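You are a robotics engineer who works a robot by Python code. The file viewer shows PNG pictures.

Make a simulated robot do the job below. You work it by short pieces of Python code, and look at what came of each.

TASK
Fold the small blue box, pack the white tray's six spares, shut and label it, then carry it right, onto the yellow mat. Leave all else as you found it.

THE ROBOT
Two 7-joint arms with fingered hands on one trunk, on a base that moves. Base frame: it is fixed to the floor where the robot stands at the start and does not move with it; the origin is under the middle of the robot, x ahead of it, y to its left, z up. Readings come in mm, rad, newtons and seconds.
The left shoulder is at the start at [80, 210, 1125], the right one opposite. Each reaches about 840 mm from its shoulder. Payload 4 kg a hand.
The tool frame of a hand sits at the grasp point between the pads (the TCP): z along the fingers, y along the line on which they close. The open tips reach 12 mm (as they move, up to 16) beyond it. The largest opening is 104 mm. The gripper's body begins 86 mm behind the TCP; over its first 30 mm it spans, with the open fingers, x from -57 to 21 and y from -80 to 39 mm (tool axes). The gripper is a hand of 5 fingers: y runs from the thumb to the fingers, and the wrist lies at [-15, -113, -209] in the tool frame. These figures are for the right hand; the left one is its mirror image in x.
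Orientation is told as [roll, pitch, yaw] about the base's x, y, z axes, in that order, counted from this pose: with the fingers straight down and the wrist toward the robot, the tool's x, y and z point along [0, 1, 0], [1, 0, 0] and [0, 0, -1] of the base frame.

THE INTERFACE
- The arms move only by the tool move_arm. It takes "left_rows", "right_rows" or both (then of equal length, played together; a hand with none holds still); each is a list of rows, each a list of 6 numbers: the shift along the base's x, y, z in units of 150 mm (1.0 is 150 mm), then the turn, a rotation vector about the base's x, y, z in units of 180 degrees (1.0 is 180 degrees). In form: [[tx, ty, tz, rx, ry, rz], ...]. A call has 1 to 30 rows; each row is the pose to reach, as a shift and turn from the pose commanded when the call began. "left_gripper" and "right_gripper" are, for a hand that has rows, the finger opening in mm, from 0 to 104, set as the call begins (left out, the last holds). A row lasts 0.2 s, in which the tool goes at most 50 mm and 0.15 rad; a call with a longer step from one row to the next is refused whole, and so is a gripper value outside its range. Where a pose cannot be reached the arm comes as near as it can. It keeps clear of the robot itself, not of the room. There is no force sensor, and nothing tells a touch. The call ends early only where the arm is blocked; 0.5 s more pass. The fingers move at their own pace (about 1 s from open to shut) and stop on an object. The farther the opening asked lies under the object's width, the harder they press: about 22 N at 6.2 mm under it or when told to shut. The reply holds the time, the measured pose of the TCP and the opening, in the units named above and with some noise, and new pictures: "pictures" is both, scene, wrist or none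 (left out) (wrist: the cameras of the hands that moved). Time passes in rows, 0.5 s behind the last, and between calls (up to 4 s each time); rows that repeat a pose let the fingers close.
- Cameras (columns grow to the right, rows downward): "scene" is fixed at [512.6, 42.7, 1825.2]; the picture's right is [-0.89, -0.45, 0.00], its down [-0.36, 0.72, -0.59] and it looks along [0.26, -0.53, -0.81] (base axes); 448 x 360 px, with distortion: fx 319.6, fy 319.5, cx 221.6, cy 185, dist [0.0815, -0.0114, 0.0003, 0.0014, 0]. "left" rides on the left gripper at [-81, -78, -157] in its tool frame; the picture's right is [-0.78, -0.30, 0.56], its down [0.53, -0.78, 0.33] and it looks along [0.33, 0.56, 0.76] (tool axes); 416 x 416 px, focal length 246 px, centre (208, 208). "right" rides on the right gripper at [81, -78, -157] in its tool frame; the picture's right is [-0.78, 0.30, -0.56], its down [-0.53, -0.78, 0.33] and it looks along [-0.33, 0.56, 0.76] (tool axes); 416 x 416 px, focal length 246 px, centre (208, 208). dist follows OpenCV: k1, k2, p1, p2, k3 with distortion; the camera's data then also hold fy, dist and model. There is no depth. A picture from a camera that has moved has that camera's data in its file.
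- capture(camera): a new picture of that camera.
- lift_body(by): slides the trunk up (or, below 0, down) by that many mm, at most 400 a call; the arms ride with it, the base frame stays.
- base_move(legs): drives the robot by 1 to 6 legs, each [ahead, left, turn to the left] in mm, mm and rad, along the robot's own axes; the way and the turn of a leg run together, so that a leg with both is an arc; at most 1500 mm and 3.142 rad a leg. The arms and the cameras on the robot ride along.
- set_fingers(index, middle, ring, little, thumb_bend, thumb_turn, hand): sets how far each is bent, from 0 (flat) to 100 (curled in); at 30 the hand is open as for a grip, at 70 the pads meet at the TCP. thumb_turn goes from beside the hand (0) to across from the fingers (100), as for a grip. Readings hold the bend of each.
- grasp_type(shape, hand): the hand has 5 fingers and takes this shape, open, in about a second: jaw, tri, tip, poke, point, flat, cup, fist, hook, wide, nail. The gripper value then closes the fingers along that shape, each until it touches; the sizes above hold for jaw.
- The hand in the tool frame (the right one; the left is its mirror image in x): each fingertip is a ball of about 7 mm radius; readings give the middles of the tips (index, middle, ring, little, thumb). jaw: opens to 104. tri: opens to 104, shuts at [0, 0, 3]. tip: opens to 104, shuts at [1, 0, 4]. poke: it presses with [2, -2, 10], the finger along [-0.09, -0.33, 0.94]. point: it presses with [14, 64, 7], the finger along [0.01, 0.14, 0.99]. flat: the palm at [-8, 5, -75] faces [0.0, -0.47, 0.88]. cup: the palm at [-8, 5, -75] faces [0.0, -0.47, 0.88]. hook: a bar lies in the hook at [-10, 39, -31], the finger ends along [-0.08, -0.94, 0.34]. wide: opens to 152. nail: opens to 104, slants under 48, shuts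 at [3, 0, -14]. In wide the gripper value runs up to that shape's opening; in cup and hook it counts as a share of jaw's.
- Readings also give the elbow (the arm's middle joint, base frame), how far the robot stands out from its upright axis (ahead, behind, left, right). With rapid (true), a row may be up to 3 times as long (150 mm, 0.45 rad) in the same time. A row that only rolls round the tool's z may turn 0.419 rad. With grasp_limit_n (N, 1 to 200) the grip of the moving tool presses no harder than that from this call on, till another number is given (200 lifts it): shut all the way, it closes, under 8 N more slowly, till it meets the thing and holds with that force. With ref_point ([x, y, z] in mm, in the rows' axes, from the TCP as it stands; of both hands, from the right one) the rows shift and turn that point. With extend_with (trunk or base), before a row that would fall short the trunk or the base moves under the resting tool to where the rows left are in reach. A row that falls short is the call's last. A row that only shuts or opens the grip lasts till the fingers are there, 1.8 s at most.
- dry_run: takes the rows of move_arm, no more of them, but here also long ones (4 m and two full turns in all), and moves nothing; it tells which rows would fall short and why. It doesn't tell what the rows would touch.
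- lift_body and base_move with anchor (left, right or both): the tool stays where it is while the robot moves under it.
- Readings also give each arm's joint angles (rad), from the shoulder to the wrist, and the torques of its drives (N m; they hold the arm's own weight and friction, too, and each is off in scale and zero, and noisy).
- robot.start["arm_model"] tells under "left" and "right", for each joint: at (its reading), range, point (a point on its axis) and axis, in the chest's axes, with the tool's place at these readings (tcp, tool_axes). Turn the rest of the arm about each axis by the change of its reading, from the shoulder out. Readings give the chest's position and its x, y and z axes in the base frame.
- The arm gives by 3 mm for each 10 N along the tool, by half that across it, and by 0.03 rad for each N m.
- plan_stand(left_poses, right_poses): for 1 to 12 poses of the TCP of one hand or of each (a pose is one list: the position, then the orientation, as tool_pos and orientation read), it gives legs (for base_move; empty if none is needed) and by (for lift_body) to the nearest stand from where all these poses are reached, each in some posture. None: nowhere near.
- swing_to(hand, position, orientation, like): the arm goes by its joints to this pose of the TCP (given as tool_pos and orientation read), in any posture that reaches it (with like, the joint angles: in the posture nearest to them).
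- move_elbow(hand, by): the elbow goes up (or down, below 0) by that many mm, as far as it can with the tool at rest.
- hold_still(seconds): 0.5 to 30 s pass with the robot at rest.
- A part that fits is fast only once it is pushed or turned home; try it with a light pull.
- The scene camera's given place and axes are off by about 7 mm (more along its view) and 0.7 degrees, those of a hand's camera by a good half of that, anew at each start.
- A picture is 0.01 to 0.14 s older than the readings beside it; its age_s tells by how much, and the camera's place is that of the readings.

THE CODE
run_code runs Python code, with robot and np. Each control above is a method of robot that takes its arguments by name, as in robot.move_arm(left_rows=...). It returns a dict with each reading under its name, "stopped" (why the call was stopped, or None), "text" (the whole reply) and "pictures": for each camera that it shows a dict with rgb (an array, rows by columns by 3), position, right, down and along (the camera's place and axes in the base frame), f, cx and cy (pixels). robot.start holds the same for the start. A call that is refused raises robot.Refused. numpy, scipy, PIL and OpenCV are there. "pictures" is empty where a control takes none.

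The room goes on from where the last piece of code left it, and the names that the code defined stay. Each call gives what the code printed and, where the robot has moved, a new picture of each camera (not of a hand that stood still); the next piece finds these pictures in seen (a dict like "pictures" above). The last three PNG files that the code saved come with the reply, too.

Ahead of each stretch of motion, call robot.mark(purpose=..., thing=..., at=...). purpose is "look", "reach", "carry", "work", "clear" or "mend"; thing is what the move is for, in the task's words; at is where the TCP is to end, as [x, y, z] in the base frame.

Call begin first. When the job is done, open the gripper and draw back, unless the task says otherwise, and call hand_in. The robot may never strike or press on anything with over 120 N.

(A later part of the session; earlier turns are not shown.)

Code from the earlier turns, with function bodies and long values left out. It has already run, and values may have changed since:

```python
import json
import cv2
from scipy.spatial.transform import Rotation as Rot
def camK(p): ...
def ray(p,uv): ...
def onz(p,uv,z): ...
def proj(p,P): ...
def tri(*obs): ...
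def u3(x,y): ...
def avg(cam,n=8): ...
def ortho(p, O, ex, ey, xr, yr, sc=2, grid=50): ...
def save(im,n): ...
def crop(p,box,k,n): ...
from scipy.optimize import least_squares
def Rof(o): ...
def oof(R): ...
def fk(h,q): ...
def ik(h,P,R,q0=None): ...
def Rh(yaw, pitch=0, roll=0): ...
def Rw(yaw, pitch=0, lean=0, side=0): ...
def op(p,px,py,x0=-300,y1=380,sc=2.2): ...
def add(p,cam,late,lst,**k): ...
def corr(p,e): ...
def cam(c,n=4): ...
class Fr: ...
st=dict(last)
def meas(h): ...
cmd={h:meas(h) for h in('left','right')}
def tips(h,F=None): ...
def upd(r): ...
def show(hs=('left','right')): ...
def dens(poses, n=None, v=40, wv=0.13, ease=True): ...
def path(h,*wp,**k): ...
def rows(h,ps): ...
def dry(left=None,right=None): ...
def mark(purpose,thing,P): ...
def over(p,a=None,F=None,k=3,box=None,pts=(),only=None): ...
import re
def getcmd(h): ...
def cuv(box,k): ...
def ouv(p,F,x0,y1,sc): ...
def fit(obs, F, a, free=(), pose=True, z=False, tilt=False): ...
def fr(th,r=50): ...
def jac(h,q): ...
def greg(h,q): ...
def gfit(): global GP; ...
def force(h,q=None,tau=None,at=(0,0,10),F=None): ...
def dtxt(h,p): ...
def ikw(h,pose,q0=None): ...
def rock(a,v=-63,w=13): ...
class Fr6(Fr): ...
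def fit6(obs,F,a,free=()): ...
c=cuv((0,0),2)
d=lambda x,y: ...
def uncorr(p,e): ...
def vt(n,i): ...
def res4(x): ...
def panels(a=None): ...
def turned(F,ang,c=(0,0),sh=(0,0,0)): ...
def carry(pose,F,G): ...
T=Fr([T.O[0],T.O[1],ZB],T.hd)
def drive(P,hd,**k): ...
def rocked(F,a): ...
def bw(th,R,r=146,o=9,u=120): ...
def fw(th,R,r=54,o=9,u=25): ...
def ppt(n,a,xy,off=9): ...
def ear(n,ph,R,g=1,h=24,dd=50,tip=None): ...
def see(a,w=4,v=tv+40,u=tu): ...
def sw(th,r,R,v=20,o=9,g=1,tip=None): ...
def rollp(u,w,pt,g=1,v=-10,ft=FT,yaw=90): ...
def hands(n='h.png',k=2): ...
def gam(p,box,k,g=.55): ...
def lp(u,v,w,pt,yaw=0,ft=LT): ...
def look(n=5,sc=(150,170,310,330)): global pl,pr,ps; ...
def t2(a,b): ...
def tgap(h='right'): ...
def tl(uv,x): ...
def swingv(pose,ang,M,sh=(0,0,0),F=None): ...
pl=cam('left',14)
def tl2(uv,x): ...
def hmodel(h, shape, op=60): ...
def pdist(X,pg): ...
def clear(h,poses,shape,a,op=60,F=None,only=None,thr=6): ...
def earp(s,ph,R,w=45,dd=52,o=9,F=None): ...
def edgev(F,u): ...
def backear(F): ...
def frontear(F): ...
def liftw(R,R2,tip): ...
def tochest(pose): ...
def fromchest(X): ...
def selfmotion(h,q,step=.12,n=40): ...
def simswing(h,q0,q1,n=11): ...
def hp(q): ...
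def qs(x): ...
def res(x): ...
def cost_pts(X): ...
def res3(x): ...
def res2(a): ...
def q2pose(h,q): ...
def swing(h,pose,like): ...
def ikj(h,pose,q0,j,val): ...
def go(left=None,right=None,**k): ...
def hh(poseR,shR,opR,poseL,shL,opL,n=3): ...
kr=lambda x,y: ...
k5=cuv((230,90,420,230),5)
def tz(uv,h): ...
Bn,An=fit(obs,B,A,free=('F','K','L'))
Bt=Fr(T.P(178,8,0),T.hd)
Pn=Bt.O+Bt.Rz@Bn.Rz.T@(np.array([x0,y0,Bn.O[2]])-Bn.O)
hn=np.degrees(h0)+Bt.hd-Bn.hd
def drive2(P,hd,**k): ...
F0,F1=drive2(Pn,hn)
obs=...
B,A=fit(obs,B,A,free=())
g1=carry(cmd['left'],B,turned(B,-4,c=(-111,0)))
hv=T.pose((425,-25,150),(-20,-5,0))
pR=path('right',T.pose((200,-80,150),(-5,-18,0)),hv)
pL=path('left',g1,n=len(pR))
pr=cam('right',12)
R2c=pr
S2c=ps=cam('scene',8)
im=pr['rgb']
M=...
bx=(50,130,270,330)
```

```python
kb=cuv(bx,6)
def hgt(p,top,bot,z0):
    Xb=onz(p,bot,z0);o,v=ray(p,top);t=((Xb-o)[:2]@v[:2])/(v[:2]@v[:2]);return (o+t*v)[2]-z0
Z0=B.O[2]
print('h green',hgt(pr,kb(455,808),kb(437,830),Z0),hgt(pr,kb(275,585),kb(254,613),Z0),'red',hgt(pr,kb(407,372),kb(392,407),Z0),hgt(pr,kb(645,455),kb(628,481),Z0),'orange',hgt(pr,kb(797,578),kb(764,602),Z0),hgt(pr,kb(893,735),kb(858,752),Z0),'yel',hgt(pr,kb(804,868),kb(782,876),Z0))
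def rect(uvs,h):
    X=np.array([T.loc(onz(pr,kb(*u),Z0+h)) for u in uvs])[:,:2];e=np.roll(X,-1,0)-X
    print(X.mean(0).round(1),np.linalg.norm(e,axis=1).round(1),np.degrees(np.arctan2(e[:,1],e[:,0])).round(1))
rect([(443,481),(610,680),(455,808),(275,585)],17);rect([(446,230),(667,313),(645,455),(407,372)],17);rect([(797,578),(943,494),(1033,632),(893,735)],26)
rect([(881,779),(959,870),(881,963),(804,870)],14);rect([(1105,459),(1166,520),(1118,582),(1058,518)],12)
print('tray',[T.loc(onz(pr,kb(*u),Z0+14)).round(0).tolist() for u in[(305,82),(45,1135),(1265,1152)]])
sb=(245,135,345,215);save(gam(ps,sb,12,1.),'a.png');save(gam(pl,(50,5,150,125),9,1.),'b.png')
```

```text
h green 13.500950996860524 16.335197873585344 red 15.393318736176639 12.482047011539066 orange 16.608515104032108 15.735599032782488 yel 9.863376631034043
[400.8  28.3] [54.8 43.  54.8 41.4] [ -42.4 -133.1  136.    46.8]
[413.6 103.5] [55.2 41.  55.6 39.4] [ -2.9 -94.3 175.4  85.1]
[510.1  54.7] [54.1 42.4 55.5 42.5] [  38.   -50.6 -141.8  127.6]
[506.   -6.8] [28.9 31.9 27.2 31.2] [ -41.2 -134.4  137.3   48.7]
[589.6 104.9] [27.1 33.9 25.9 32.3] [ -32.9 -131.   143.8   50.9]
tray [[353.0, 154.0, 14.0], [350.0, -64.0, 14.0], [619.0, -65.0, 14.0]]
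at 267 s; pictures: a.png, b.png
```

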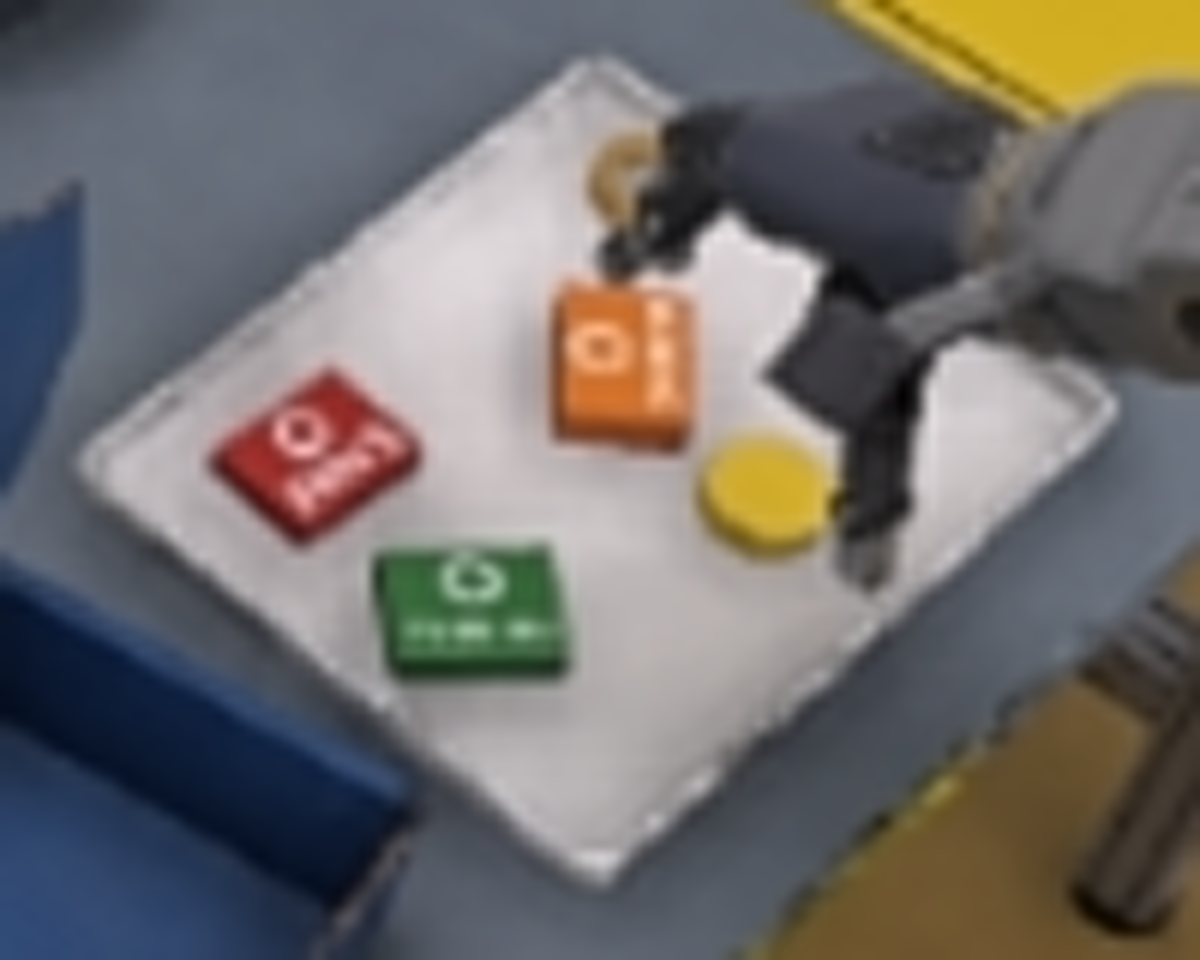

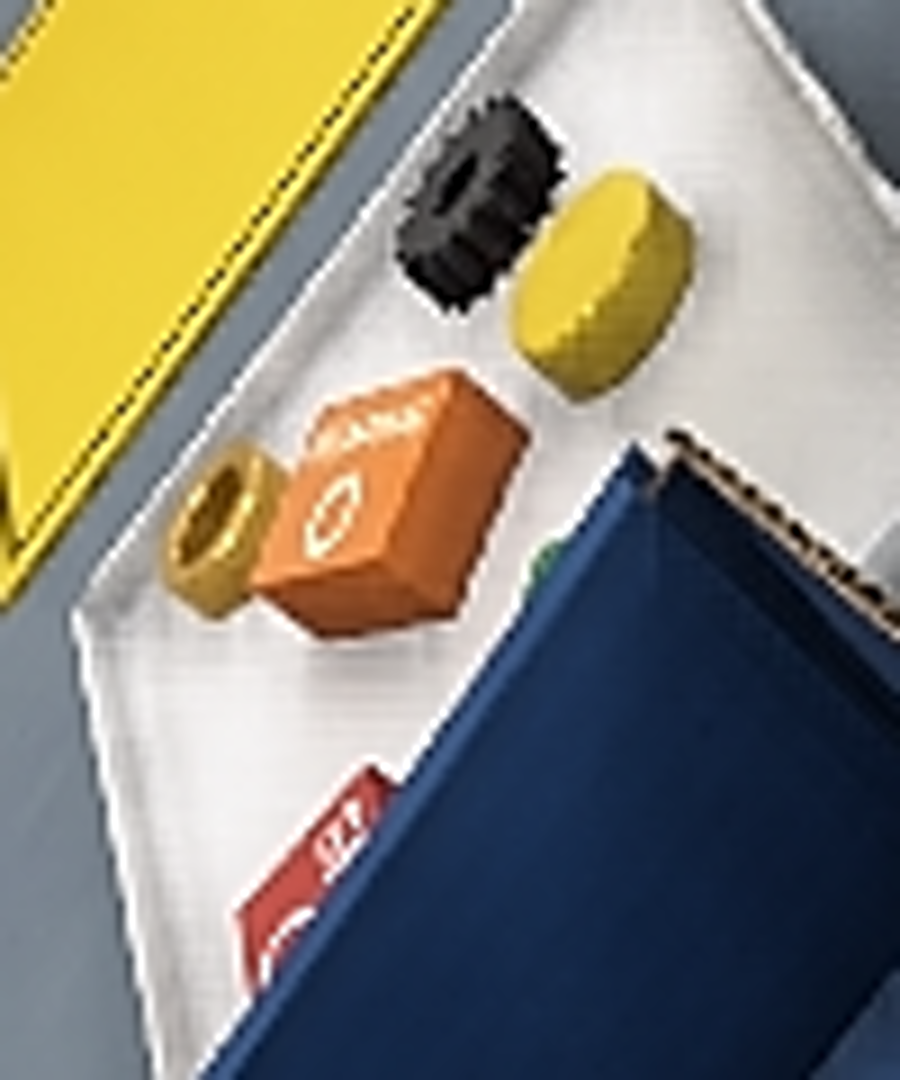

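```python
kl=cuv((50,5,150,125),9)
for n,a,b in[('or top',(385,560),(797,578)),('or bot',(455,617),(764,602)),('or top2',(455,368),(893,735)),('or bot2',(530,437),(858,752)),('yel top',(583,265),(881,870)),('ring top',(213,515),(1112,518)),('red top',(238,912),(667,313)),('red top',(372,765),(645,455))]:
    X,e=tri((pl,kl(*a)),(pr,kb(*b)));print(n,T.loc(X).round(1),e)
print('gear',[ (T.loc(tri((pl,kl(455,185)),(ps,k5(437,366)))[0]).round(1))], 'h yel',hgt(pl,kl(620,290),kl(668,333),Z0),'h gear',hgt(pl,kl(478,220),kl(520,252),Z0),'h ring',hgt(pl,kl(170,590),kl(212,618),Z0))
for n,a,b,h in[('yel',(625,168),(525,355),14),('gear',(497,95),(402,265),12),('ring',(250,437),(168,585),12)]:
    print(n,np.linalg.norm(onz(pl,kl(*a),Z0+h)-onz(pl,kl(*b),Z0+h)).round(1))
def fixcmd(h):
    tl=np.array(st[h+'_fingertips'],float);acc=[]
    for d_ in(-.4,-.2,0,.2,.4):
        t=robot.dry_run(**{h+'_rows':[[d_/150]*3+[0,0,0]]})['text']
        acc.append(np.array(json.loads(re.search(r'\(base frame\): (\[\[.*\]\])',t).group(1)))-d_)
    X=np.mean(acc,0);R=cmd[h][1];P=(X-tl@R.T).mean(0);print(h,'cmd shift',(P-cmd[h][0]).round(1));cmd[h]=(P,R)
for h in cmd: fixcmd(h)
show()
```

```text
or top [481.1  56.8  15.5] [2.9, 2.9]
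or bot [481.   56.8  -0.6] [2.6, 2.6]
or top2 [507.8  22.9  16.2] [1.7, 1.7]
or bot2 [509.4  23.8  -2.2] [2.0, 2.0]
yel top [508.1  -8.4   9.7] [2.5, 2.5]
ring top [591.7 103.8   8.4] [3.2, 3.2]
red top [445.  122.9  11.3] [2.8, 2.8]
red top [442.1  80.8  10.5] [3.7, 3.7]
gear [array([584.3,   7.3,  10.3])] h yel 10.955372706577236 h gear 9.563364638281996 h ring 9.798779402804257
yel 40.4
gear 40.9
ring 38.1
left cmd shift [0.1 3.1 0. ]
right cmd shift [-1.5  2.3 -0.7]
t 267.2 stopped None
left tcp [-125.8   -9.    29. ] err [-0.9 -0.4 -0.6] rot [ 0.1 -0.6 -0.1] gap 15.8 bend [57.0, 59.0, 63.0, 64.0, 75.0, 100.0]
  tips [[-104.4, -20.3, 23.1], [-104.9, -2.8, 22.0], [-101.8, 13.9, 27.3], [-99.1, 27.7, 39.6], [-122.4, -13.0, 30.4]]
  q [0.476, 0.757, -0.757, 1.285, 1.066, -1.723, -1.306] tau [-0.05, 10.3, 1.93, 4.62, 0.74, 0.17, -0.02]
right tcp [236.8 -95.6 149.9] err [-1.2 -1.7  0.7] rot [0.5 0.  0.5] gap 94.2 bend [32.0, 35.0, 95.0, 96.0, 34.0, 98.0]
  tips [[256.7, -42.6, 150.7], [269.6, -53.5, 150.3], [253.5, -118.2, 203.9], [262.5, -125.0, 211.0], [208.7, -145.2, 142.6]]
  q [0.778, 0.552, -0.949, 2.185, 0.04, -1.897, 0.665] tau [-0.14, 8.03, 1.68, 1.59, -0.72, 0.81, 0.07]
at 267 s; pictures: scene
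```

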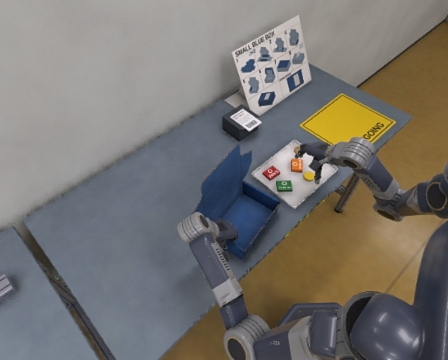

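```python
rect([(443,481),(610,680),(455,808),(275,585)],14.5);rect([(446,230),(667,313),(645,455),(407,372)],12.5);rect([(797,578),(943,494),(1033,632),(893,735)],16.5)
print(T.loc(onz(pr,kb(881,870),Z0+10.5)).round(1),T.loc(onz(pr,kb(1112,519),Z0+9.5)).round(1))
_hm=hmodel
def hmodel(h,shape,op=60):
    if shape!='tri': return _hm(h,shape,op)
    S=[s for s in _hm('right','jaw',op) if s[0][0] not in 'rl' or s[0].endswith('mcp')]
    S=[(n,x+([2,0,0] if n in('itip','mtip','idip','mdip') else 0),r) for n,x,r in S]
    S+=[('rpip',np.array([-26,28,-34.]),9),('lpip',np.array([-42,22,-45.]),9),('rdip',np.array([-25,5,-40.]),8),('rtip',np.array([-25,-7,-55.]),7)]
    return [(n,x*([1,1,1] if h=='right' else [-1,1,1]),r) for n,x,r in S]
HS=hmodel('right','tri',56);HX=np.array([s[1] for s in HS]);HR=np.array([s[2] for s in HS])
def hworld(u,v,yaw,w=12):
    a=np.radians(yaw);ey=np.array([-np.sin(a),np.cos(a)]);ex=np.array([-np.cos(a),-np.sin(a)])
    return np.c_[np.array([u,v])+HX[:,:1]*ex+HX[:,1:2]*ey,w-HX[:,2]]
def wallcl(X):
    o=[]
    for dd_ in(106-X[:,0],106+X[:,0],73+X[:,1]): o.append(np.where(X[:,2]<69,dd_,np.hypot(np.maximum(dd_,0),X[:,2]-69))-HR)
    o.append(73+np.maximum(0,X[:,2]-67)*.15-X[:,1]-HR);return np.min(o)
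def sdf(X,it):
    u,v,yaw,kind,hh_=it;a=np.radians(yaw);D=X[:,:2]-[u,v]
    if kind=='c':
        q=np.c_[abs(D@[np.cos(a),np.sin(a)])-27.5,abs(D@[-np.sin(a),np.cos(a)])-21];s=np.linalg.norm(np.maximum(q,0),axis=1)+np.minimum(q.max(1),0)
    else: s=np.linalg.norm(D,axis=1)-20.5
    z=X[:,2]-hh_;return np.where((s>0)&(z>0),np.hypot(s,z),np.maximum(s,z))
def outline(it):
    u,v,yaw,kind,_=it;a=np.radians(yaw);t=np.linspace(0,2*np.pi,24,endpoint=False)
    if kind=='c': q=np.array([(x*27.5,y*21) for x in(-1,-.5,0,.5,1) for y in(-1,-.5,0,.5,1) if max(abs(x),abs(y))==1])
    else: q=20.5*np.c_[np.cos(t),np.sin(t)]
    return np.c_[q@np.array([[np.cos(a),np.sin(a)],[-np.sin(a),np.cos(a)]])+[u,v],np.zeros(len(q))]
def score(L):
    o=[]
    for i,it in enumerate(L):
        X=hworld(*it[:3]);O=outline(it);o+=[wallcl(X),106-abs(O[:,0]).max()-5,73+O[:,1].min()-6,73-O[:,1].max()]
        for jt in L[:i]: o+=[(sdf(X,jt)-HR).min()+1,sdf(O,jt).min(),sdf(outline(jt),it).min()]
    return np.array(o)
kinds=[('c',15),('c',13),('c',17),('d',11),('d',10),('d',10)]
def mk(x): return [(x[3*i],x[3*i+1],x[3*i+2],*kinds[i]) for i in range(6)]
outs=[]
for x0 in([-68,8,0,-6,8,0,56,8,0,-42,-42,90,18,-42,90,60,-38,60],[-40,35,80,25,35,80,-68,-10,0,-10,-25,0,35,-25,0,78,-12,0],[-68,5,0,-5,5,0,-35,-40,90,40,45,90,28,-38,90,72,0,0]):
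    f=lambda x:np.r_[np.maximum(0,7-score(mk(x))),(x[2::3]-np.array(x0)[2::3])*.01]
    r=least_squares(f,np.array(x0,float),max_nfev=60,diff_step=None);outs.append(r.x);print(round(score(mk(r.x)).min(),1),r.x.reshape(6,3).round(0).tolist())
```

```text
[401.6  29.3] [55.2 43.3 55.3 41.8] [ -42.4 -133.1  136.    46.8]
[415.1 106.5] [56.1 41.6 56.5 40. ] [ -2.9 -94.3 175.4  85.1]
[516.7  59.6] [56.  43.9 57.4 44. ] [  38.   -50.6 -141.8  127.6]
[507.8  -6.   10.5] [591.7 106.5   9.5]
-7.5 [[-68.0, 7.0, -0.0], [-7.0, 7.0, -0.0], [54.0, 11.0, -0.0], [-43.0, -41.0, 90.0], [17.0, -41.0, 90.0], [62.0, -41.0, 60.0]]
-10.5 [[-39.0, 28.0, 95.0], [36.0, 30.0, 95.0], [-74.0, -25.0, -0.0], [-16.0, -24.0, -24.0], [29.0, -22.0, 7.0], [73.0, -15.0, 27.0]]
-14.7 [[-70.0, 9.0, -0.0], [-10.0, 4.0, -4.0], [-39.0, -45.0, 89.0], [35.0, 38.0, 95.0], [32.0, -41.0, 90.0], [64.0, -5.0, 1.0]]
at 267 s; pictures: none, as the robot has not moved
```

```python
import time
HS=hmodel('right','tri',52);HX=np.array([s[1] for s in HS]);HR=np.array([s[2] for s in HS])
rs=np.random.RandomState(1);t0=time.time();res_=[]
def greedy(order):
    L=[]
    for kd,h_ in order:
        cand=[]
        for _ in range(160):
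            it=(rs.uniform(-80,80),rs.uniform(-46,52),rs.choice([0,0,90,90,rs.uniform(-30,110)]),kd,h_)
            X=hworld(*it[:3]);O=outline(it);m=min(wallcl(X),106-abs(O[:,0]).max()-5,73+O[:,1].min()-6,73-O[:,1].max())
            if m<0: continue
            for jt in L:
                m=min(m,(sdf(X,jt)-HR).min()+1,sdf(O,jt).min(),sdf(outline(jt),it).min())
                if m<-8: break
            cand.append((min(m,2)+.08*(abs(it[0])*.7+abs(it[1]))*(1 if len(L)<5 else 0),it))
        L.append(max(cand)[1])
    return L
while time.time()-t0<45:
    order=[kinds[i] for i in rs.permutation(6)];L=greedy(order);s=score(L).min();res_.append((s,L))
res_.sort(key=lambda a:-a[0]);print(len(res_),[round(a[0],1) for a in res_[:8]])
```

```text
256 [np.float64(-1.0), np.float64(-1.2), np.float64(-1.3), np.float64(-1.4), np.float64(-1.7), np.float64(-1.7), np.float64(-1.8), np.float64(-2.0)]
at 267 s; pictures: none, as the robot has not moved
```

```python
fin=[]
for s,L in res_[:10]:
    kk=[it[3:] for it in L];x0=np.array([it[:3] for it in L],float).ravel()
    mk2=lambda x:[(x[3*i],x[3*i+1],x[3*i+2],*kk[i]) for i in range(6)]
    f=lambda x:np.r_[np.maximum(0,6-score(mk2(x))),np.maximum(0,abs(x[2::3]-35)-65)*.3]
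    r=least_squares(f,x0,max_nfev=40);fin.append((score(mk2(r.x)).min(),mk2(r.x)))
fin.sort(key=lambda a:-a[0])
for s,L in fin: print(round(s,1),[(it[3],*np.round(it[:3]).astype(int).tolist()) for it in L])
```

```text
-0.0 [('c', 52, -38, 90), ('d', -39, -43, 90), ('c', -33, 17, 92), ('c', 52, 20, 90), ('d', -39, -43, 90), ('d', -78, -14, 0)]
-0.0 [('c', 53, -38, 89), ('d', -74, -18, 0), ('d', -42, 19, 90), ('c', 51, 21, 90), ('d', -11, -21, 90), ('c', 53, -38, 89)]
-0.0 [('c', -37, -38, 89), ('d', -77, 6, -6), ('d', 47, -45, 90), ('d', 53, -2, 90), ('c', -37, -38, 89), ('c', -37, -38, 89)]
-0.0 [('c', 50, -32, 90), ('c', -69, -20, -1), ('d', -26, 20, 90), ('c', -69, -20, -1), ('d', -26, 20, 90), ('d', 45, 19, 90)]
-0.0 [('c', 50, -28, 90), ('c', -35, -36, 90), ('d', -74, 10, 0), ('d', 6, 15, 90), ('d', -74, 10, 0), ('c', -35, -36, 90)]
-0.0 [('d', -34, -41, 92), ('c', 50, -36, 84), ('d', -76, 7, -1), ('d', 53, 18, 94), ('c', -12, 17, 93), ('c', 50, -36, 84)]
-0.0 [('d', 45, -45, 90), ('c', -70, -11, 0), ('d', 49, 15, 90), ('d', 45, -45, 90), ('c', -10, -18, 0), ('c', -70, -11, 0)]
-0.0 [('d', 53, -42, 90), ('d', -76, -19, 0), ('c', 53, 14, 90), ('c', -29, 17, 90), ('c', 53, 14, 90), ('d', -13, -44, 87)]
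-0.3 [('c', 52, -36, 89), ('c', -39, -36, 91), ('d', 52, 18, 90), ('c', -39, -36, 90), ('d', -73, 13, 0), ('d', 7, -15, 0)]
-1.1 [('c', -71, -22, -5), ('d', 68, -31, 47), ('c', 55, 21, 95), ('c', 6, -36, 86), ('d', -25, 18, 92), ('d', -25, 18, 90)]
at 267 s; pictures: none, as the robot has not moved
```

```python
L_=[(52,14,90,'c',17),(-68,8,0,'c',13),(-3,8,0,'c',15),(-42,-41,90,'d',11)];print(score(L_).min().round(1))
G1=T.pose((516.3,59,13),(38,0,0))
pR=path('right',T.pose((505,45,70),(30,0,0)),T.pose((516.3,59,40),(38,0,0)),G1,v=[40,25,14])
Lp=cmd['left'];l1=(Lp[0]+B.eu*7,Lp[1])
pL=path('left',l1,n=4)
print(len(pR),dtxt('right',pR),dtxt('left',pL))
mark('reach','orange spare',G1[0])
go(left=pL,right=pR,lg=56,rg=58);show();print(force('right'),st['right_fingertips'],tips('right',T).round(1))
look(4,sc=(160,120,350,310))
```

```text
3.6
11 every row is in reach every row is in reach
t 269.8 stopped None
left tcp [-119.3  -10.5   29. ] err [-1.4 -1.9 -0.6] rot [ 0.3 -0.4 -0.2] gap 55.5 bend [49.0, 48.0, 48.0, 49.0, 50.0, 100.0]
  tips [[-87.3, -24.3, 21.1], [-82.1, -8.0, 22.0], [-77.8, 8.0, 26.0], [-72.1, 20.6, 37.2], [-153.3, -1.5, 29.8]]
  q [0.457, 0.761, -0.759, 1.281, 1.061, -1.714, -1.292] tau [-0.42, 10.54, 2.21, 4.32, 0.88, 0.38, -0.09]
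right tcp [342.7 -24.8  14.5] err [-0.8 -1.   1.5] rot [0.4 0.3 0.2] gap 56.9 bend [48.0, 48.0, 95.0, 96.0, 49.0, 100.0]
  tips [[317.2, 2.0, 10.0], [333.4, 9.4, 11.1], [368.5, -18.7, 69.2], [379.6, -13.6, 74.5], [359.9, -56.9, 10.7]]
  q [1.028, 0.675, -0.838, 1.353, 0.958, -1.356, -0.787] tau [-0.13, 9.18, 1.28, 1.36, 0.15, 0.23, 0.0]
[ 0.6  0.1 -6.4] [[9.3, 35.8, 4.5], [-8.4, 34.5, 3.2], [-25.1, -7.3, -54.9], [-37.2, -8.2, -60.3], [0.5, -36.4, 3.9]] [[486.2  80.2  10. ]
 [500.9  90.2  11.1]
 [540.1  68.1  69.2]
 [550.2  74.9  74.5]
 [537.8  29.   10.7]]
at 270 s; pictures: scene, right, left, h.png, s.png
```

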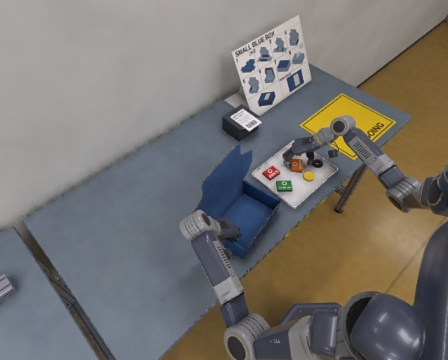

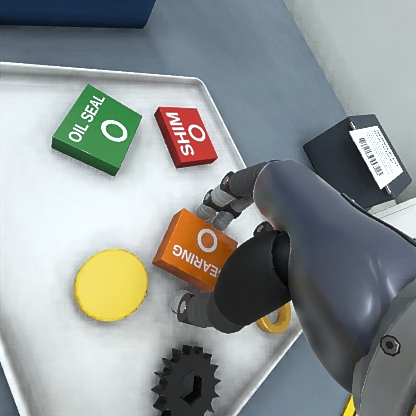

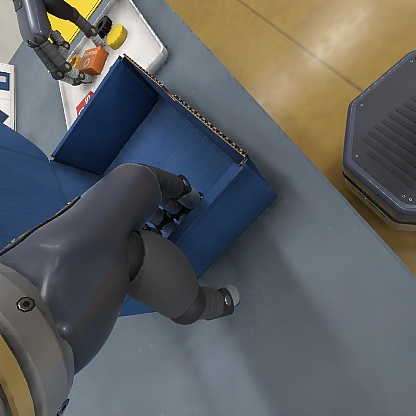

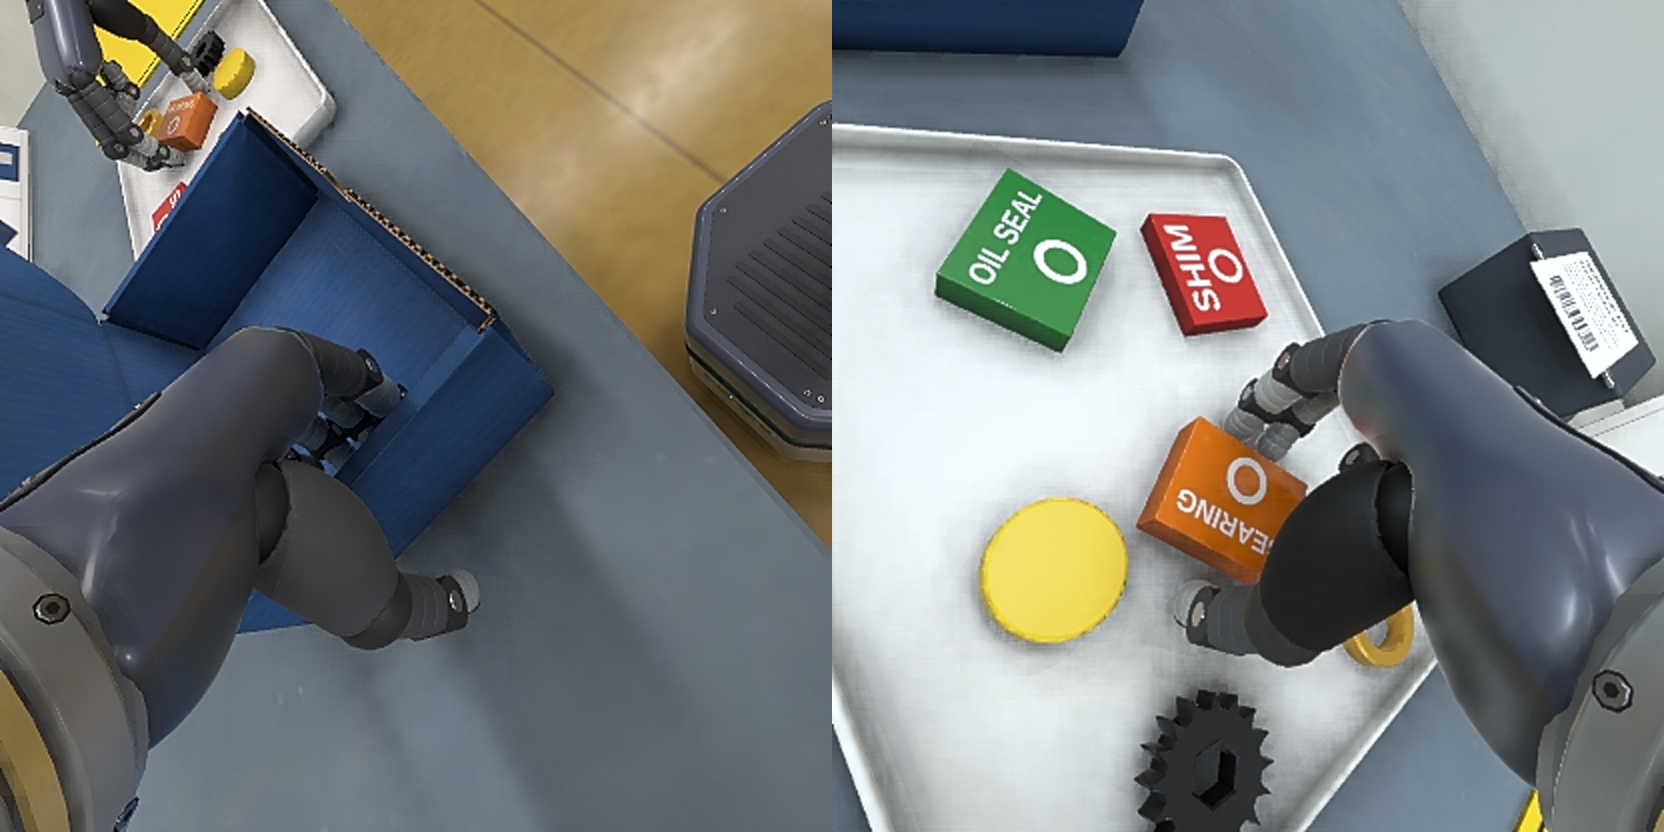

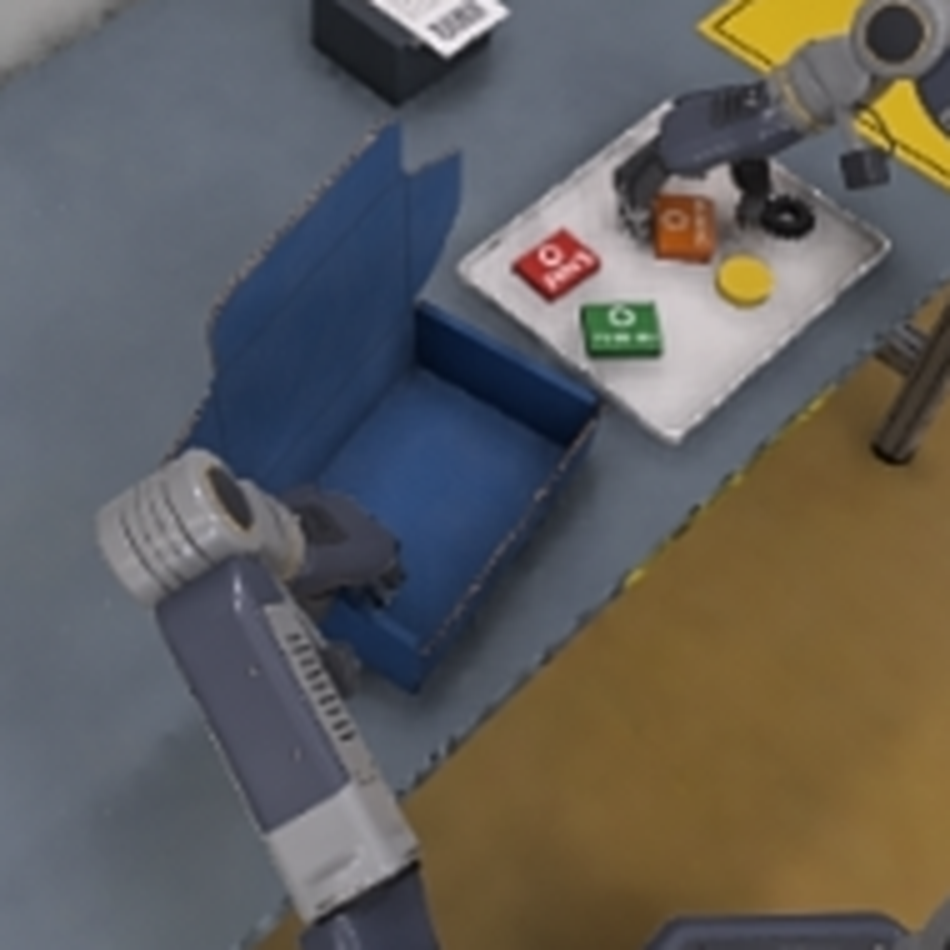

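```python
R3c=pr
for n,a,b in[('g front top',(937,271),(455,808)),('g front bot',(936,293),(437,830)),('g left',(1010,170),(275,585)),('g back',(1117,234),(443,481)),('g right',(1069,334),(610,680)),('r fl',(1150,214),(407,372)),('r bl',(1226,215),(446,230)),('r br',(1267,315),(667,313)),('r fr',(1194,320),(645,455)),('r fr bot',(1189,336),(628,481)),('yel',(1055,568),(881,870)),('or',(1200,417),(797,578)),('or2',(1145,509),(893,735)),('or2 bot',(1136,527),(858,752)),('tray bl',(1233,155),(305,84))]:
    X,e=tri((pr,d(*a)),(R2c,kb(*b)));print(n,T.loc(X).round(1),e)
print('gear',T.loc(onz(pr,d(1213,772),Z0+11)).round(1),'disp')
kc=cuv((155,25,255,140),8)
for n,a,b in[('lab FL',(1530,263),(325,537)),('lab FR',(1596,379),(608,700)),('lab BL',(1590,249),(335,213)),('lab BR',(1639,343),(583,385)),('disp BL top',(1583,229),(260,117)),('disp FL top',(1532,231),(248,392)),('disp FL bot',(1438,294),(97,625))]:
    X,e=tri((pr,d(*a)),(R2c,kc(*b)));print(n,T.loc(X).round(1),e)
```

```text
g front top [406.1  -7.1  16.7] [1.0, 1.0]
g front bot [406.8  -7.7   4.7] [0.2, 0.2]
g left [366.7  31.   16.2] [1.3, 1.3]
g back [395.3  62.4  15. ] [0.7, 0.7]
g right [435.2  24.2  17.1] [1.0, 1.0]
r fl [384.6  86.   13.1] [1.8, 1.8]
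r bl [388.1 126.2  15. ] [0.2, 0.2]
r br [443.2 122.6  14.2] [1.3, 1.3]
r fr [439.1  79.4  16.3] [1.9, 1.9]
r fr bot [441.1  80.3   4.5] [0.1, 0.1]
yel [505.6  -8.7  13.5] [1.8, 1.8]
or [479.2  57.4  18.9] [0.8, 0.8]
or2 [501.8  19.7  24.7] [1.6, 1.6]
or2 bot [505.8  22.8   3.4] [0.9, 0.9]
tray bl [352.5 151.3  16.4] [0.3, 0.3]
gear [584.2   8.2  11. ] disp
lab FL [469.6 282.1  72.6] [0.0, 0.0]
lab FR [547.5 283.5  72.2] [0.1, 0.1]
lab BL [471.6 395.8  76.5] [0.2, 0.2]
lab BR [549.5 400.9  73.1] [0.4, 0.4]
disp BL top [453.2 422.6  73. ] [0.5, 0.5]
disp FL top [449.7 312.6  73.5] [0.4, 0.4]
disp FL bot [451.  317.6  -0.6] [0.7, 0.7]
at 270 s; pictures: none, as the robot has not moved
```

```python
obs=[(pl,'base',0,c(553,393)),(pl,'K',2,c(104,316)),(pl,'base',2,c(201,347)),(pl,'F',2,c(249,110)),(pl,'F',3,c(495,316))]
B,A=fit(obs,B,A,free=())
G1=cmd['right'];G1=(G1[0]+[0,0,1.5],G1[1])
D1=B.pose((52,12,12.5),(90,0,0))
wR=[G1,(G1[0]+[0,0,45],G1[1]),B.pose((150,8,108),(72,0,0)),B.pose((62,11,96),(88,0,0)),B.pose((52,12,50),(90,0,0)),D1]
pR=[cmd['right']]+dens(wR,v=[25,45,45,30,14])
Lp=cmd['left'];Lw=B.pose((-245,-25,112),(-80,-12,0))
pL=[Lp]+path('left',(Lp[0]+[0,0,66],Lp[1]),Lw,v=[25,40])
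print(len(pR),dtxt('right',pR),dtxt('left',pL));print(clear('right',dens(wR,v=8),'tri',A,op=44,thr=8,only=['F','K','L','LR','IR','SR','LF']),clear('left',dens([Lp]+pL[1:],v=8),'jaw',A,op=56,thr=8))
```

```text
shift [ 2.  -3.8 -0.   1.3] T [175.9  23.9   0. ] 10.5 {} res [ 2.6 -1.1 -0.5 -1.3 -1.2  0.7 -2.1 -1.2 -1.   1.4]
16 every row is in reach every row is in reach
[(('IR', 'tmcp'), (np.float64(6.0), 51))] []
at 270 s; pictures: scene
```

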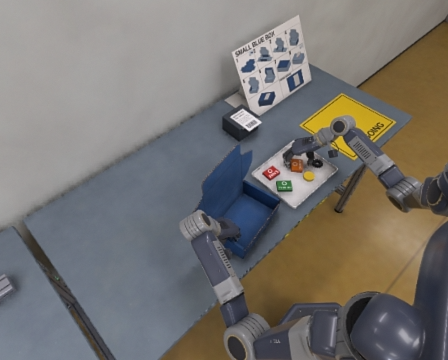

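```python
cs2=cuv((160,120,350,310),5)
obs+=[(pr,'base',2,d(1120,57)),(pr,'base',(1,2),d(840,47))]
B,A=fit(obs,B,A,free=())
D1=B.pose((51,12,12.5),(90,0,0))
wR=[G1,(G1[0]+[0,0,45],G1[1]),B.pose((150,8,108),(72,0,0)),B.pose((60,11,96),(88,0,0)),B.pose((50,12,46),(90,0,0))]
pR=[cmd['right']]*2+dens(wR,v=[25,45,45,28]);pL=[Lp]+pL
mark('carry','orange spare',D1[0])
go(left=pL,right=pR,rg=34);show();print(force('right'))
look(4,sc=(160,120,350,310))
save(np.hstack([over(pl,A,k=2,only=['base','F','K','IR','IL']),over(pr,A,k=2,only=['base','F','K','IR','IL'])]),'h.png')
```

```text
shift [ 1.4  0.7 -0.   0.1] T [177.1  24.9   0. ] 10.6 {} res [ 0.9 -1.6 -1.  -1.3 -1.8  0.7 -3.1 -0.9 -3.1  0.8 -4.9 -1.7  1.2]
t 274.3 stopped None
left tcp [-248.5  -24.6  110.5] err [-2.1  0.8 -1.5] rot [ 0.4 -0.4 -0.1] gap 55.5 bend [49.0, 48.0, 48.0, 49.0, 50.0, 100.0]
  tips [[-212.9, -24.4, 113.0], [-214.9, -7.4, 114.2], [-218.5, 8.8, 118.3], [-221.6, 21.9, 129.7], [-281.9, -29.7, 100.9]]
  q [0.892, 0.648, -0.557, 1.557, 1.272, -1.859, -1.133] tau [-0.29, 9.3, 1.48, 4.07, 1.07, 0.55, -0.02]
right tcp [51.1 10.8 44.8] err [ 1.1 -1.2 -1.2] rot [-0.4  0.6  0. ] gap 38.9 bend [54.0, 54.0, 100.0, 100.0, 55.0, 100.0]
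  tips [[22.8, 2.1, 41.4], [23.1, 20.8, 41.2], [53.9, 36.5, 109.7], [56.8, 49.0, 115.5], [76.8, 9.7, 41.5]]
  q [0.312, 0.963, -0.934, 1.058, 1.332, -1.492, -1.203] tau [-0.02, 15.56, 4.71, 2.23, 1.39, 0.25, 0.06]
[1.2 0.1 4.9]
at 274 s; pictures: scene, right, left, s.png, h.png
```

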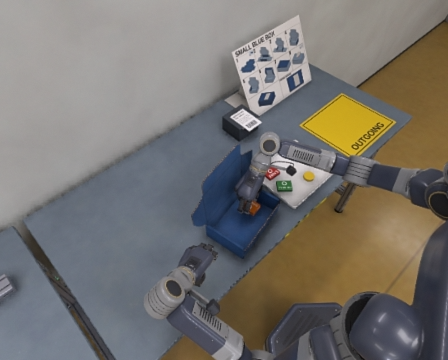

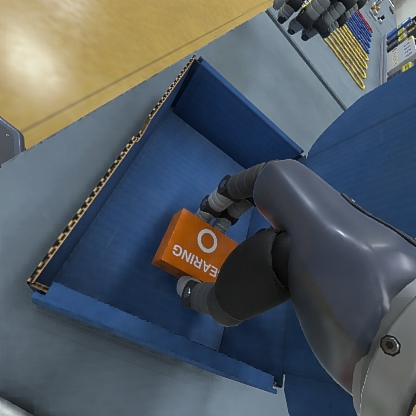

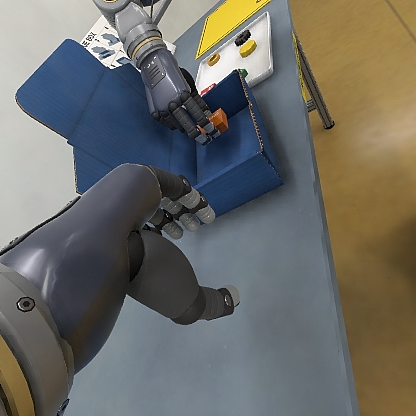

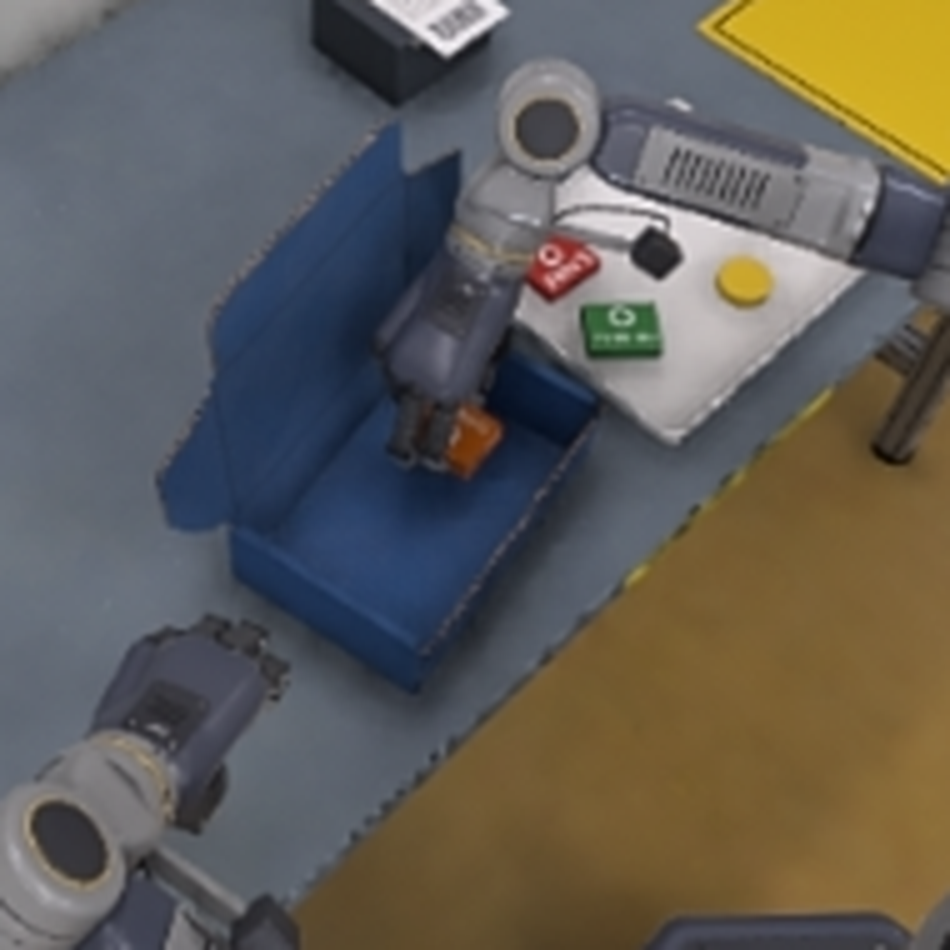

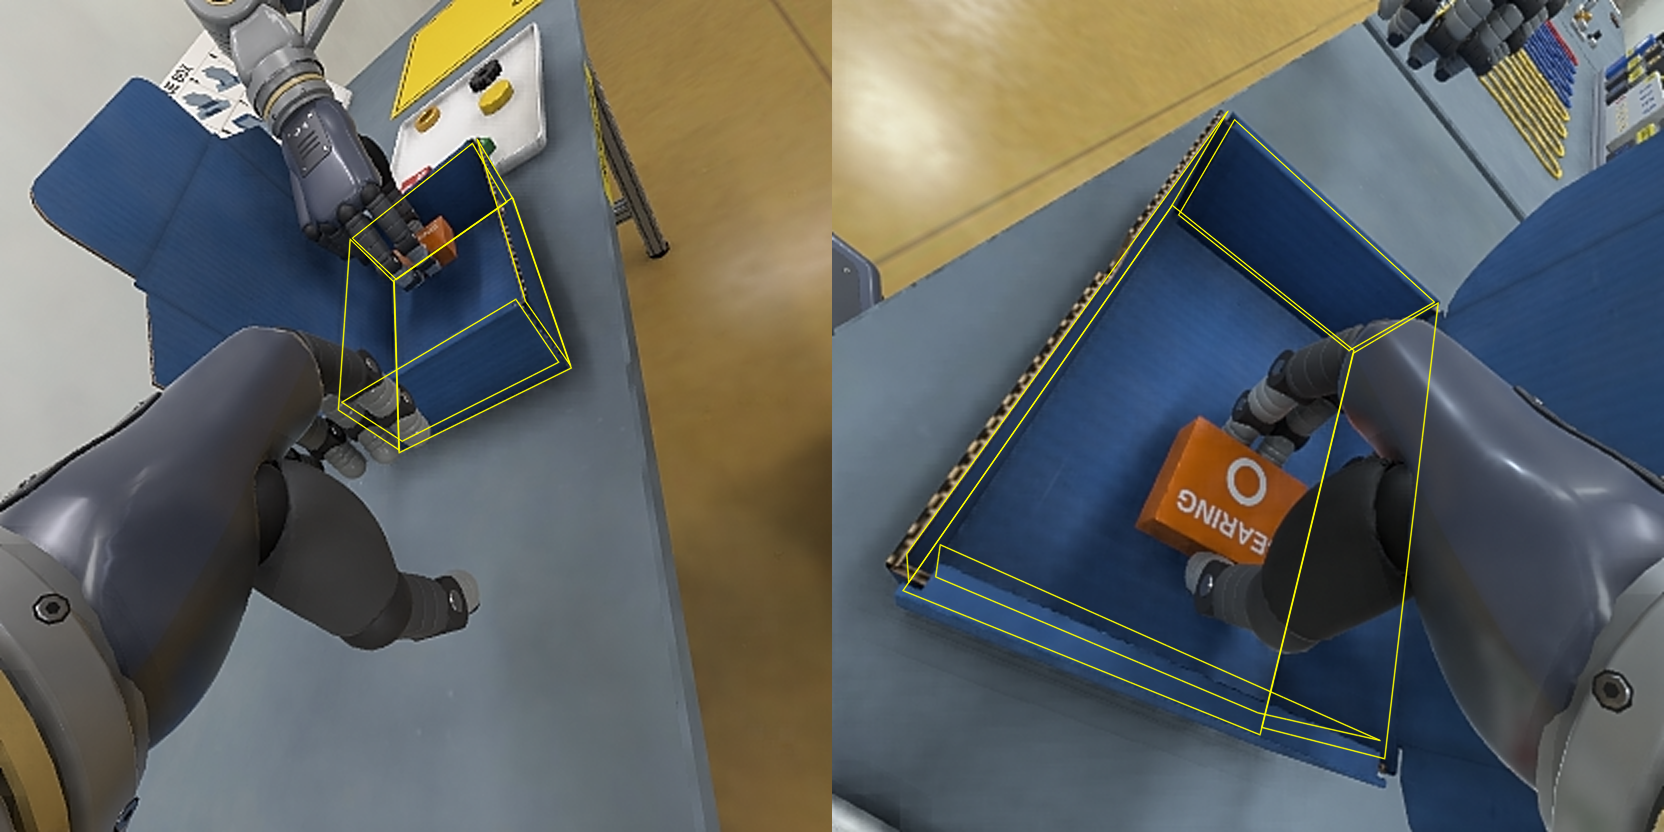

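```python
obs=[(pr,'F',3,d(1224,113)),(pr,'K',3,d(1441,302)),(pr,'F',2,d(889,566)),(pr,'K',2,d(1392,772)),(pl,'base',0,c(565,366)),(pl,'F',2,c(480,140)),(pl,'L',3,c(133,284))]
B,A=fit(obs,B,A,free=('F','K','L'))
LID=['F','K','L','LR','LL','IR','SR','IL','SL','LF']
D1=B.pose((51,12,12.5),(90,0,0))
go(right=path('right',B.pose((51,12,24),(90,0,0)),D1,v=[22,12]));print(force('right'),B.loc(meas('right')[0]).round(1))
G2=T.pose((413.7,101.5,15),(-3.5,0,0))
wR=[D1,B.pose((51,10,70),(88,0,0)),B.pose((100,0,98),(55,0,0)),T.pose((385,60,88),(12,0,0)),T.pose((413.7,101.5,48),(-3.5,0,0))]
pR=dens(wR,v=[30,45,45,35]);print(len(pR),dtxt('right',pR),clear('right',dens(wR,v=8),'tri',A,op=54,thr=10,only=LID))
mark('reach','red spare',G2[0])
go(right=[D1]+pR,rg=53);show(['right'])
look(4,sc=(160,120,350,310))
```

```text
shift [3.  4.  0.  0.2] T [179.4  29.3   0. ] 10.8 {'F': 83.8, 'K': 89.8, 'L': -6.2} res [-1.4 -0.9 -0.5  3.   0.8 -0.1 -0.8 -0.4 -0.1  0.2 -1.2 -1.7  1.8  1.3]
[ 1.7 -0.1 -0.5] [51.3 11.6 13.5]
16 every row is in reach [(('IR', 'tmcp'), (np.float64(5.6), 0)), (('IR', 'tip_'), (np.float64(6.7), 0)), (('L', 'lmcp'), (np.float64(9.4), 0)), (('IR', 'ttip'), (9.6, 9))]
t 280.6 stopped None
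right tcp [243.2  26.8  47.8] err [-0.5 -0.1 -0.2] rot [0.5 0.2 0.1] gap 52.3 bend [50.0, 50.0, 95.0, 96.0, 51.0, 100.0]
  tips [[242.8, 61.3, 42.9], [259.7, 57.2, 42.8], [265.7, 14.8, 103.2], [276.6, 10.4, 109.8], [235.2, -5.7, 44.8]]
  q [0.686, 0.656, -0.901, 1.553, 0.288, -1.353, 0.412] tau [0.27, 11.42, 2.38, 2.95, -0.54, 0.96, 0.06]
at 281 s; pictures: scene, right, h.png, s.png
```

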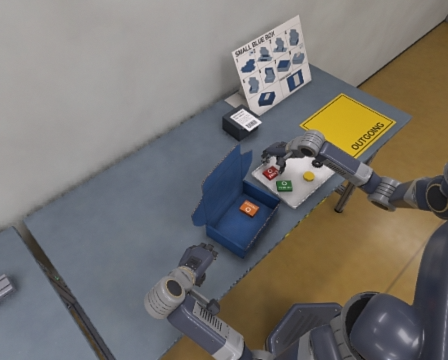

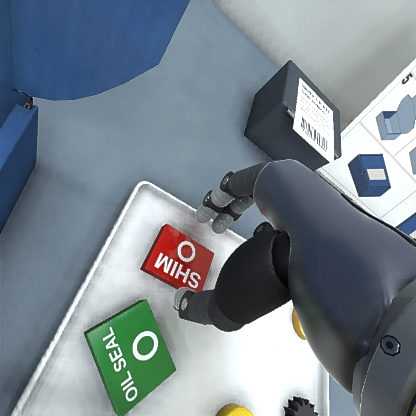

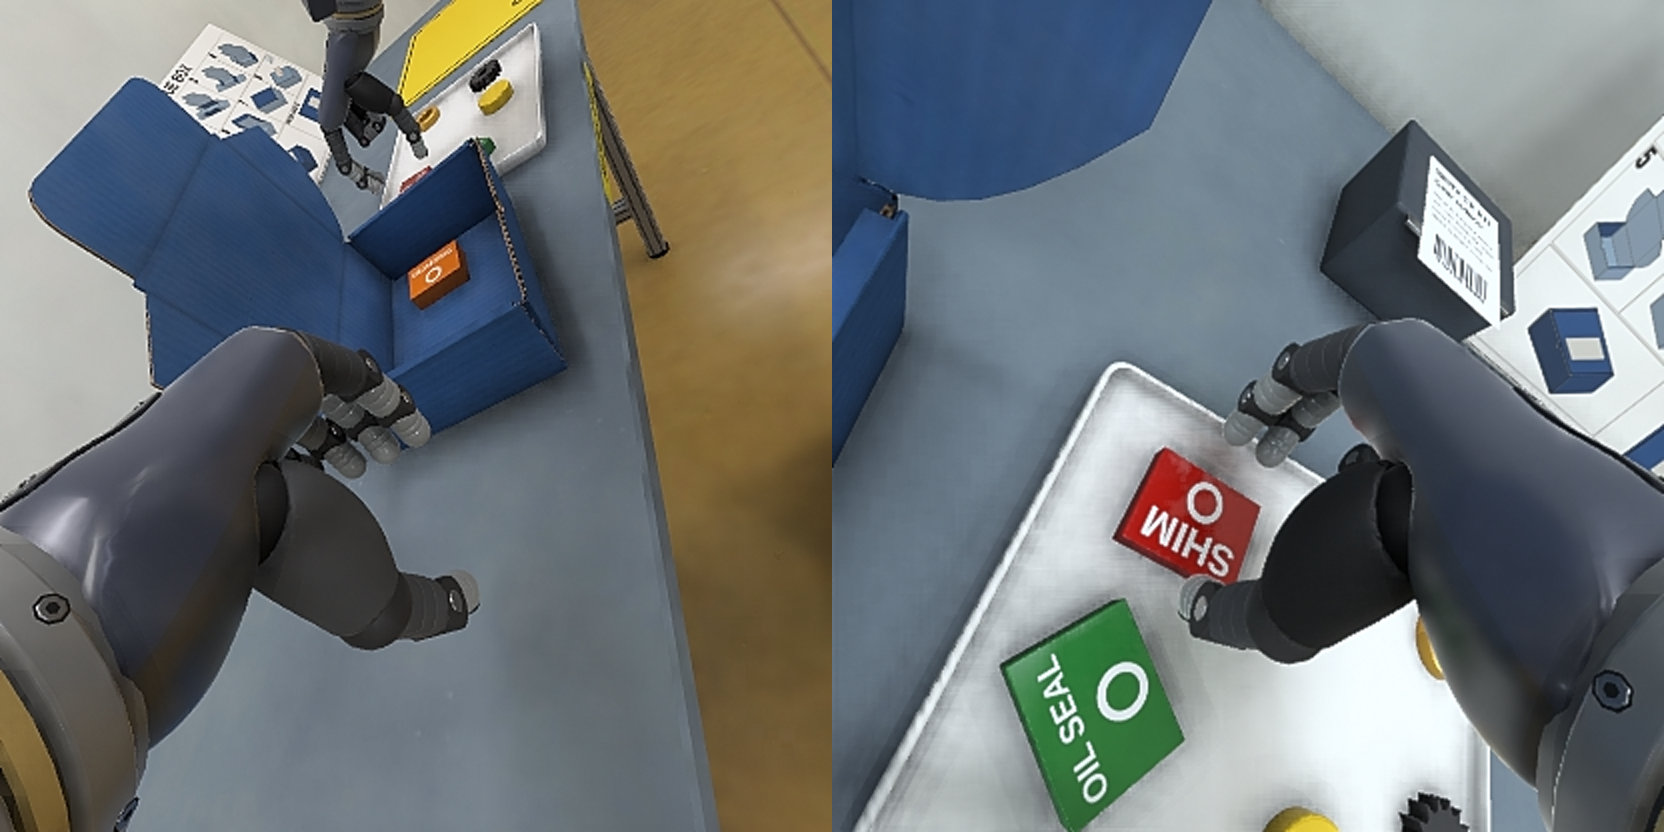

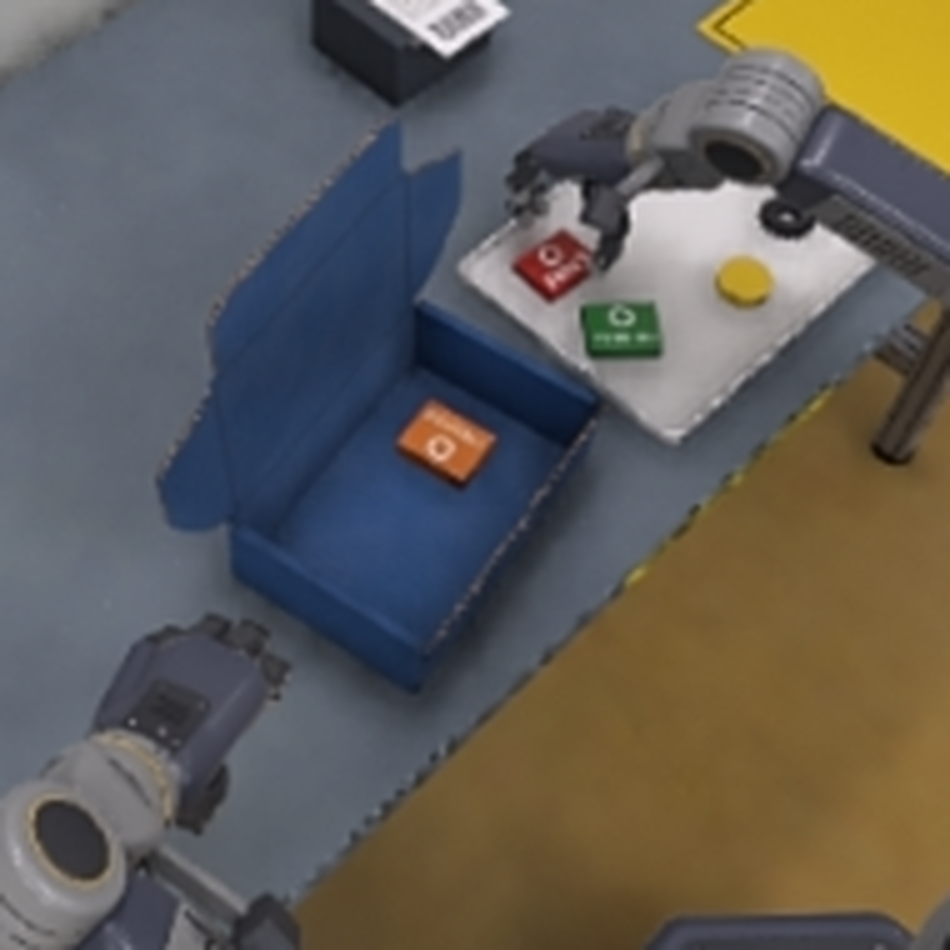

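```python
R4c=pr
for uv in[(1163,446),(1262,504),(1130,539)]: print(T.loc(onz(pr,d(*uv),Z0+15)).round(1))
print('rim',T.loc(onz(pr,d(1190,410),Z0+16)).round(1),T.loc(onz(pr,d(1188,414),Z0+16)).round(1));print(tips('right',T).round(1))
for uv in[(1126,600),(1185,738),(1002,666)]: print('g',T.loc(onz(pr,d(*uv),Z0+16.5)).round(1))
print('orange',[B.loc(onz(ps,cs2(*uv),Z0+18)).round(0).tolist() for uv in[(432,400),(496,436),(463,477),(398,440)]])
save(over(ps,A,k=5,box=(160,120,350,310),only=['base','F','K','IR','IL','L']),'s.png')
```

```text
[386.1 124.9  15. ]
[442.1 122.4  15. ]
[387.7  82.2  15. ]
rim [391.5 147.4  16. ] [391.2 145.   16. ]
[[406.2 135.2  42.9]
 [423.6 134.4  42.8]
 [437.5  93.8 103.2]
 [449.1  91.6 109.8]
 [411.4  68.   44.8]]
g [394.5  60.6  16.5]
g [434.   24.4  16.5]
g [363.6  29.3  16.5]
orange [[76.0, 36.0, 18.0], [77.0, -19.0, 18.0], [34.0, -18.0, 18.0], [32.0, 37.0, 18.0]]
at 281 s; pictures: s.png
```

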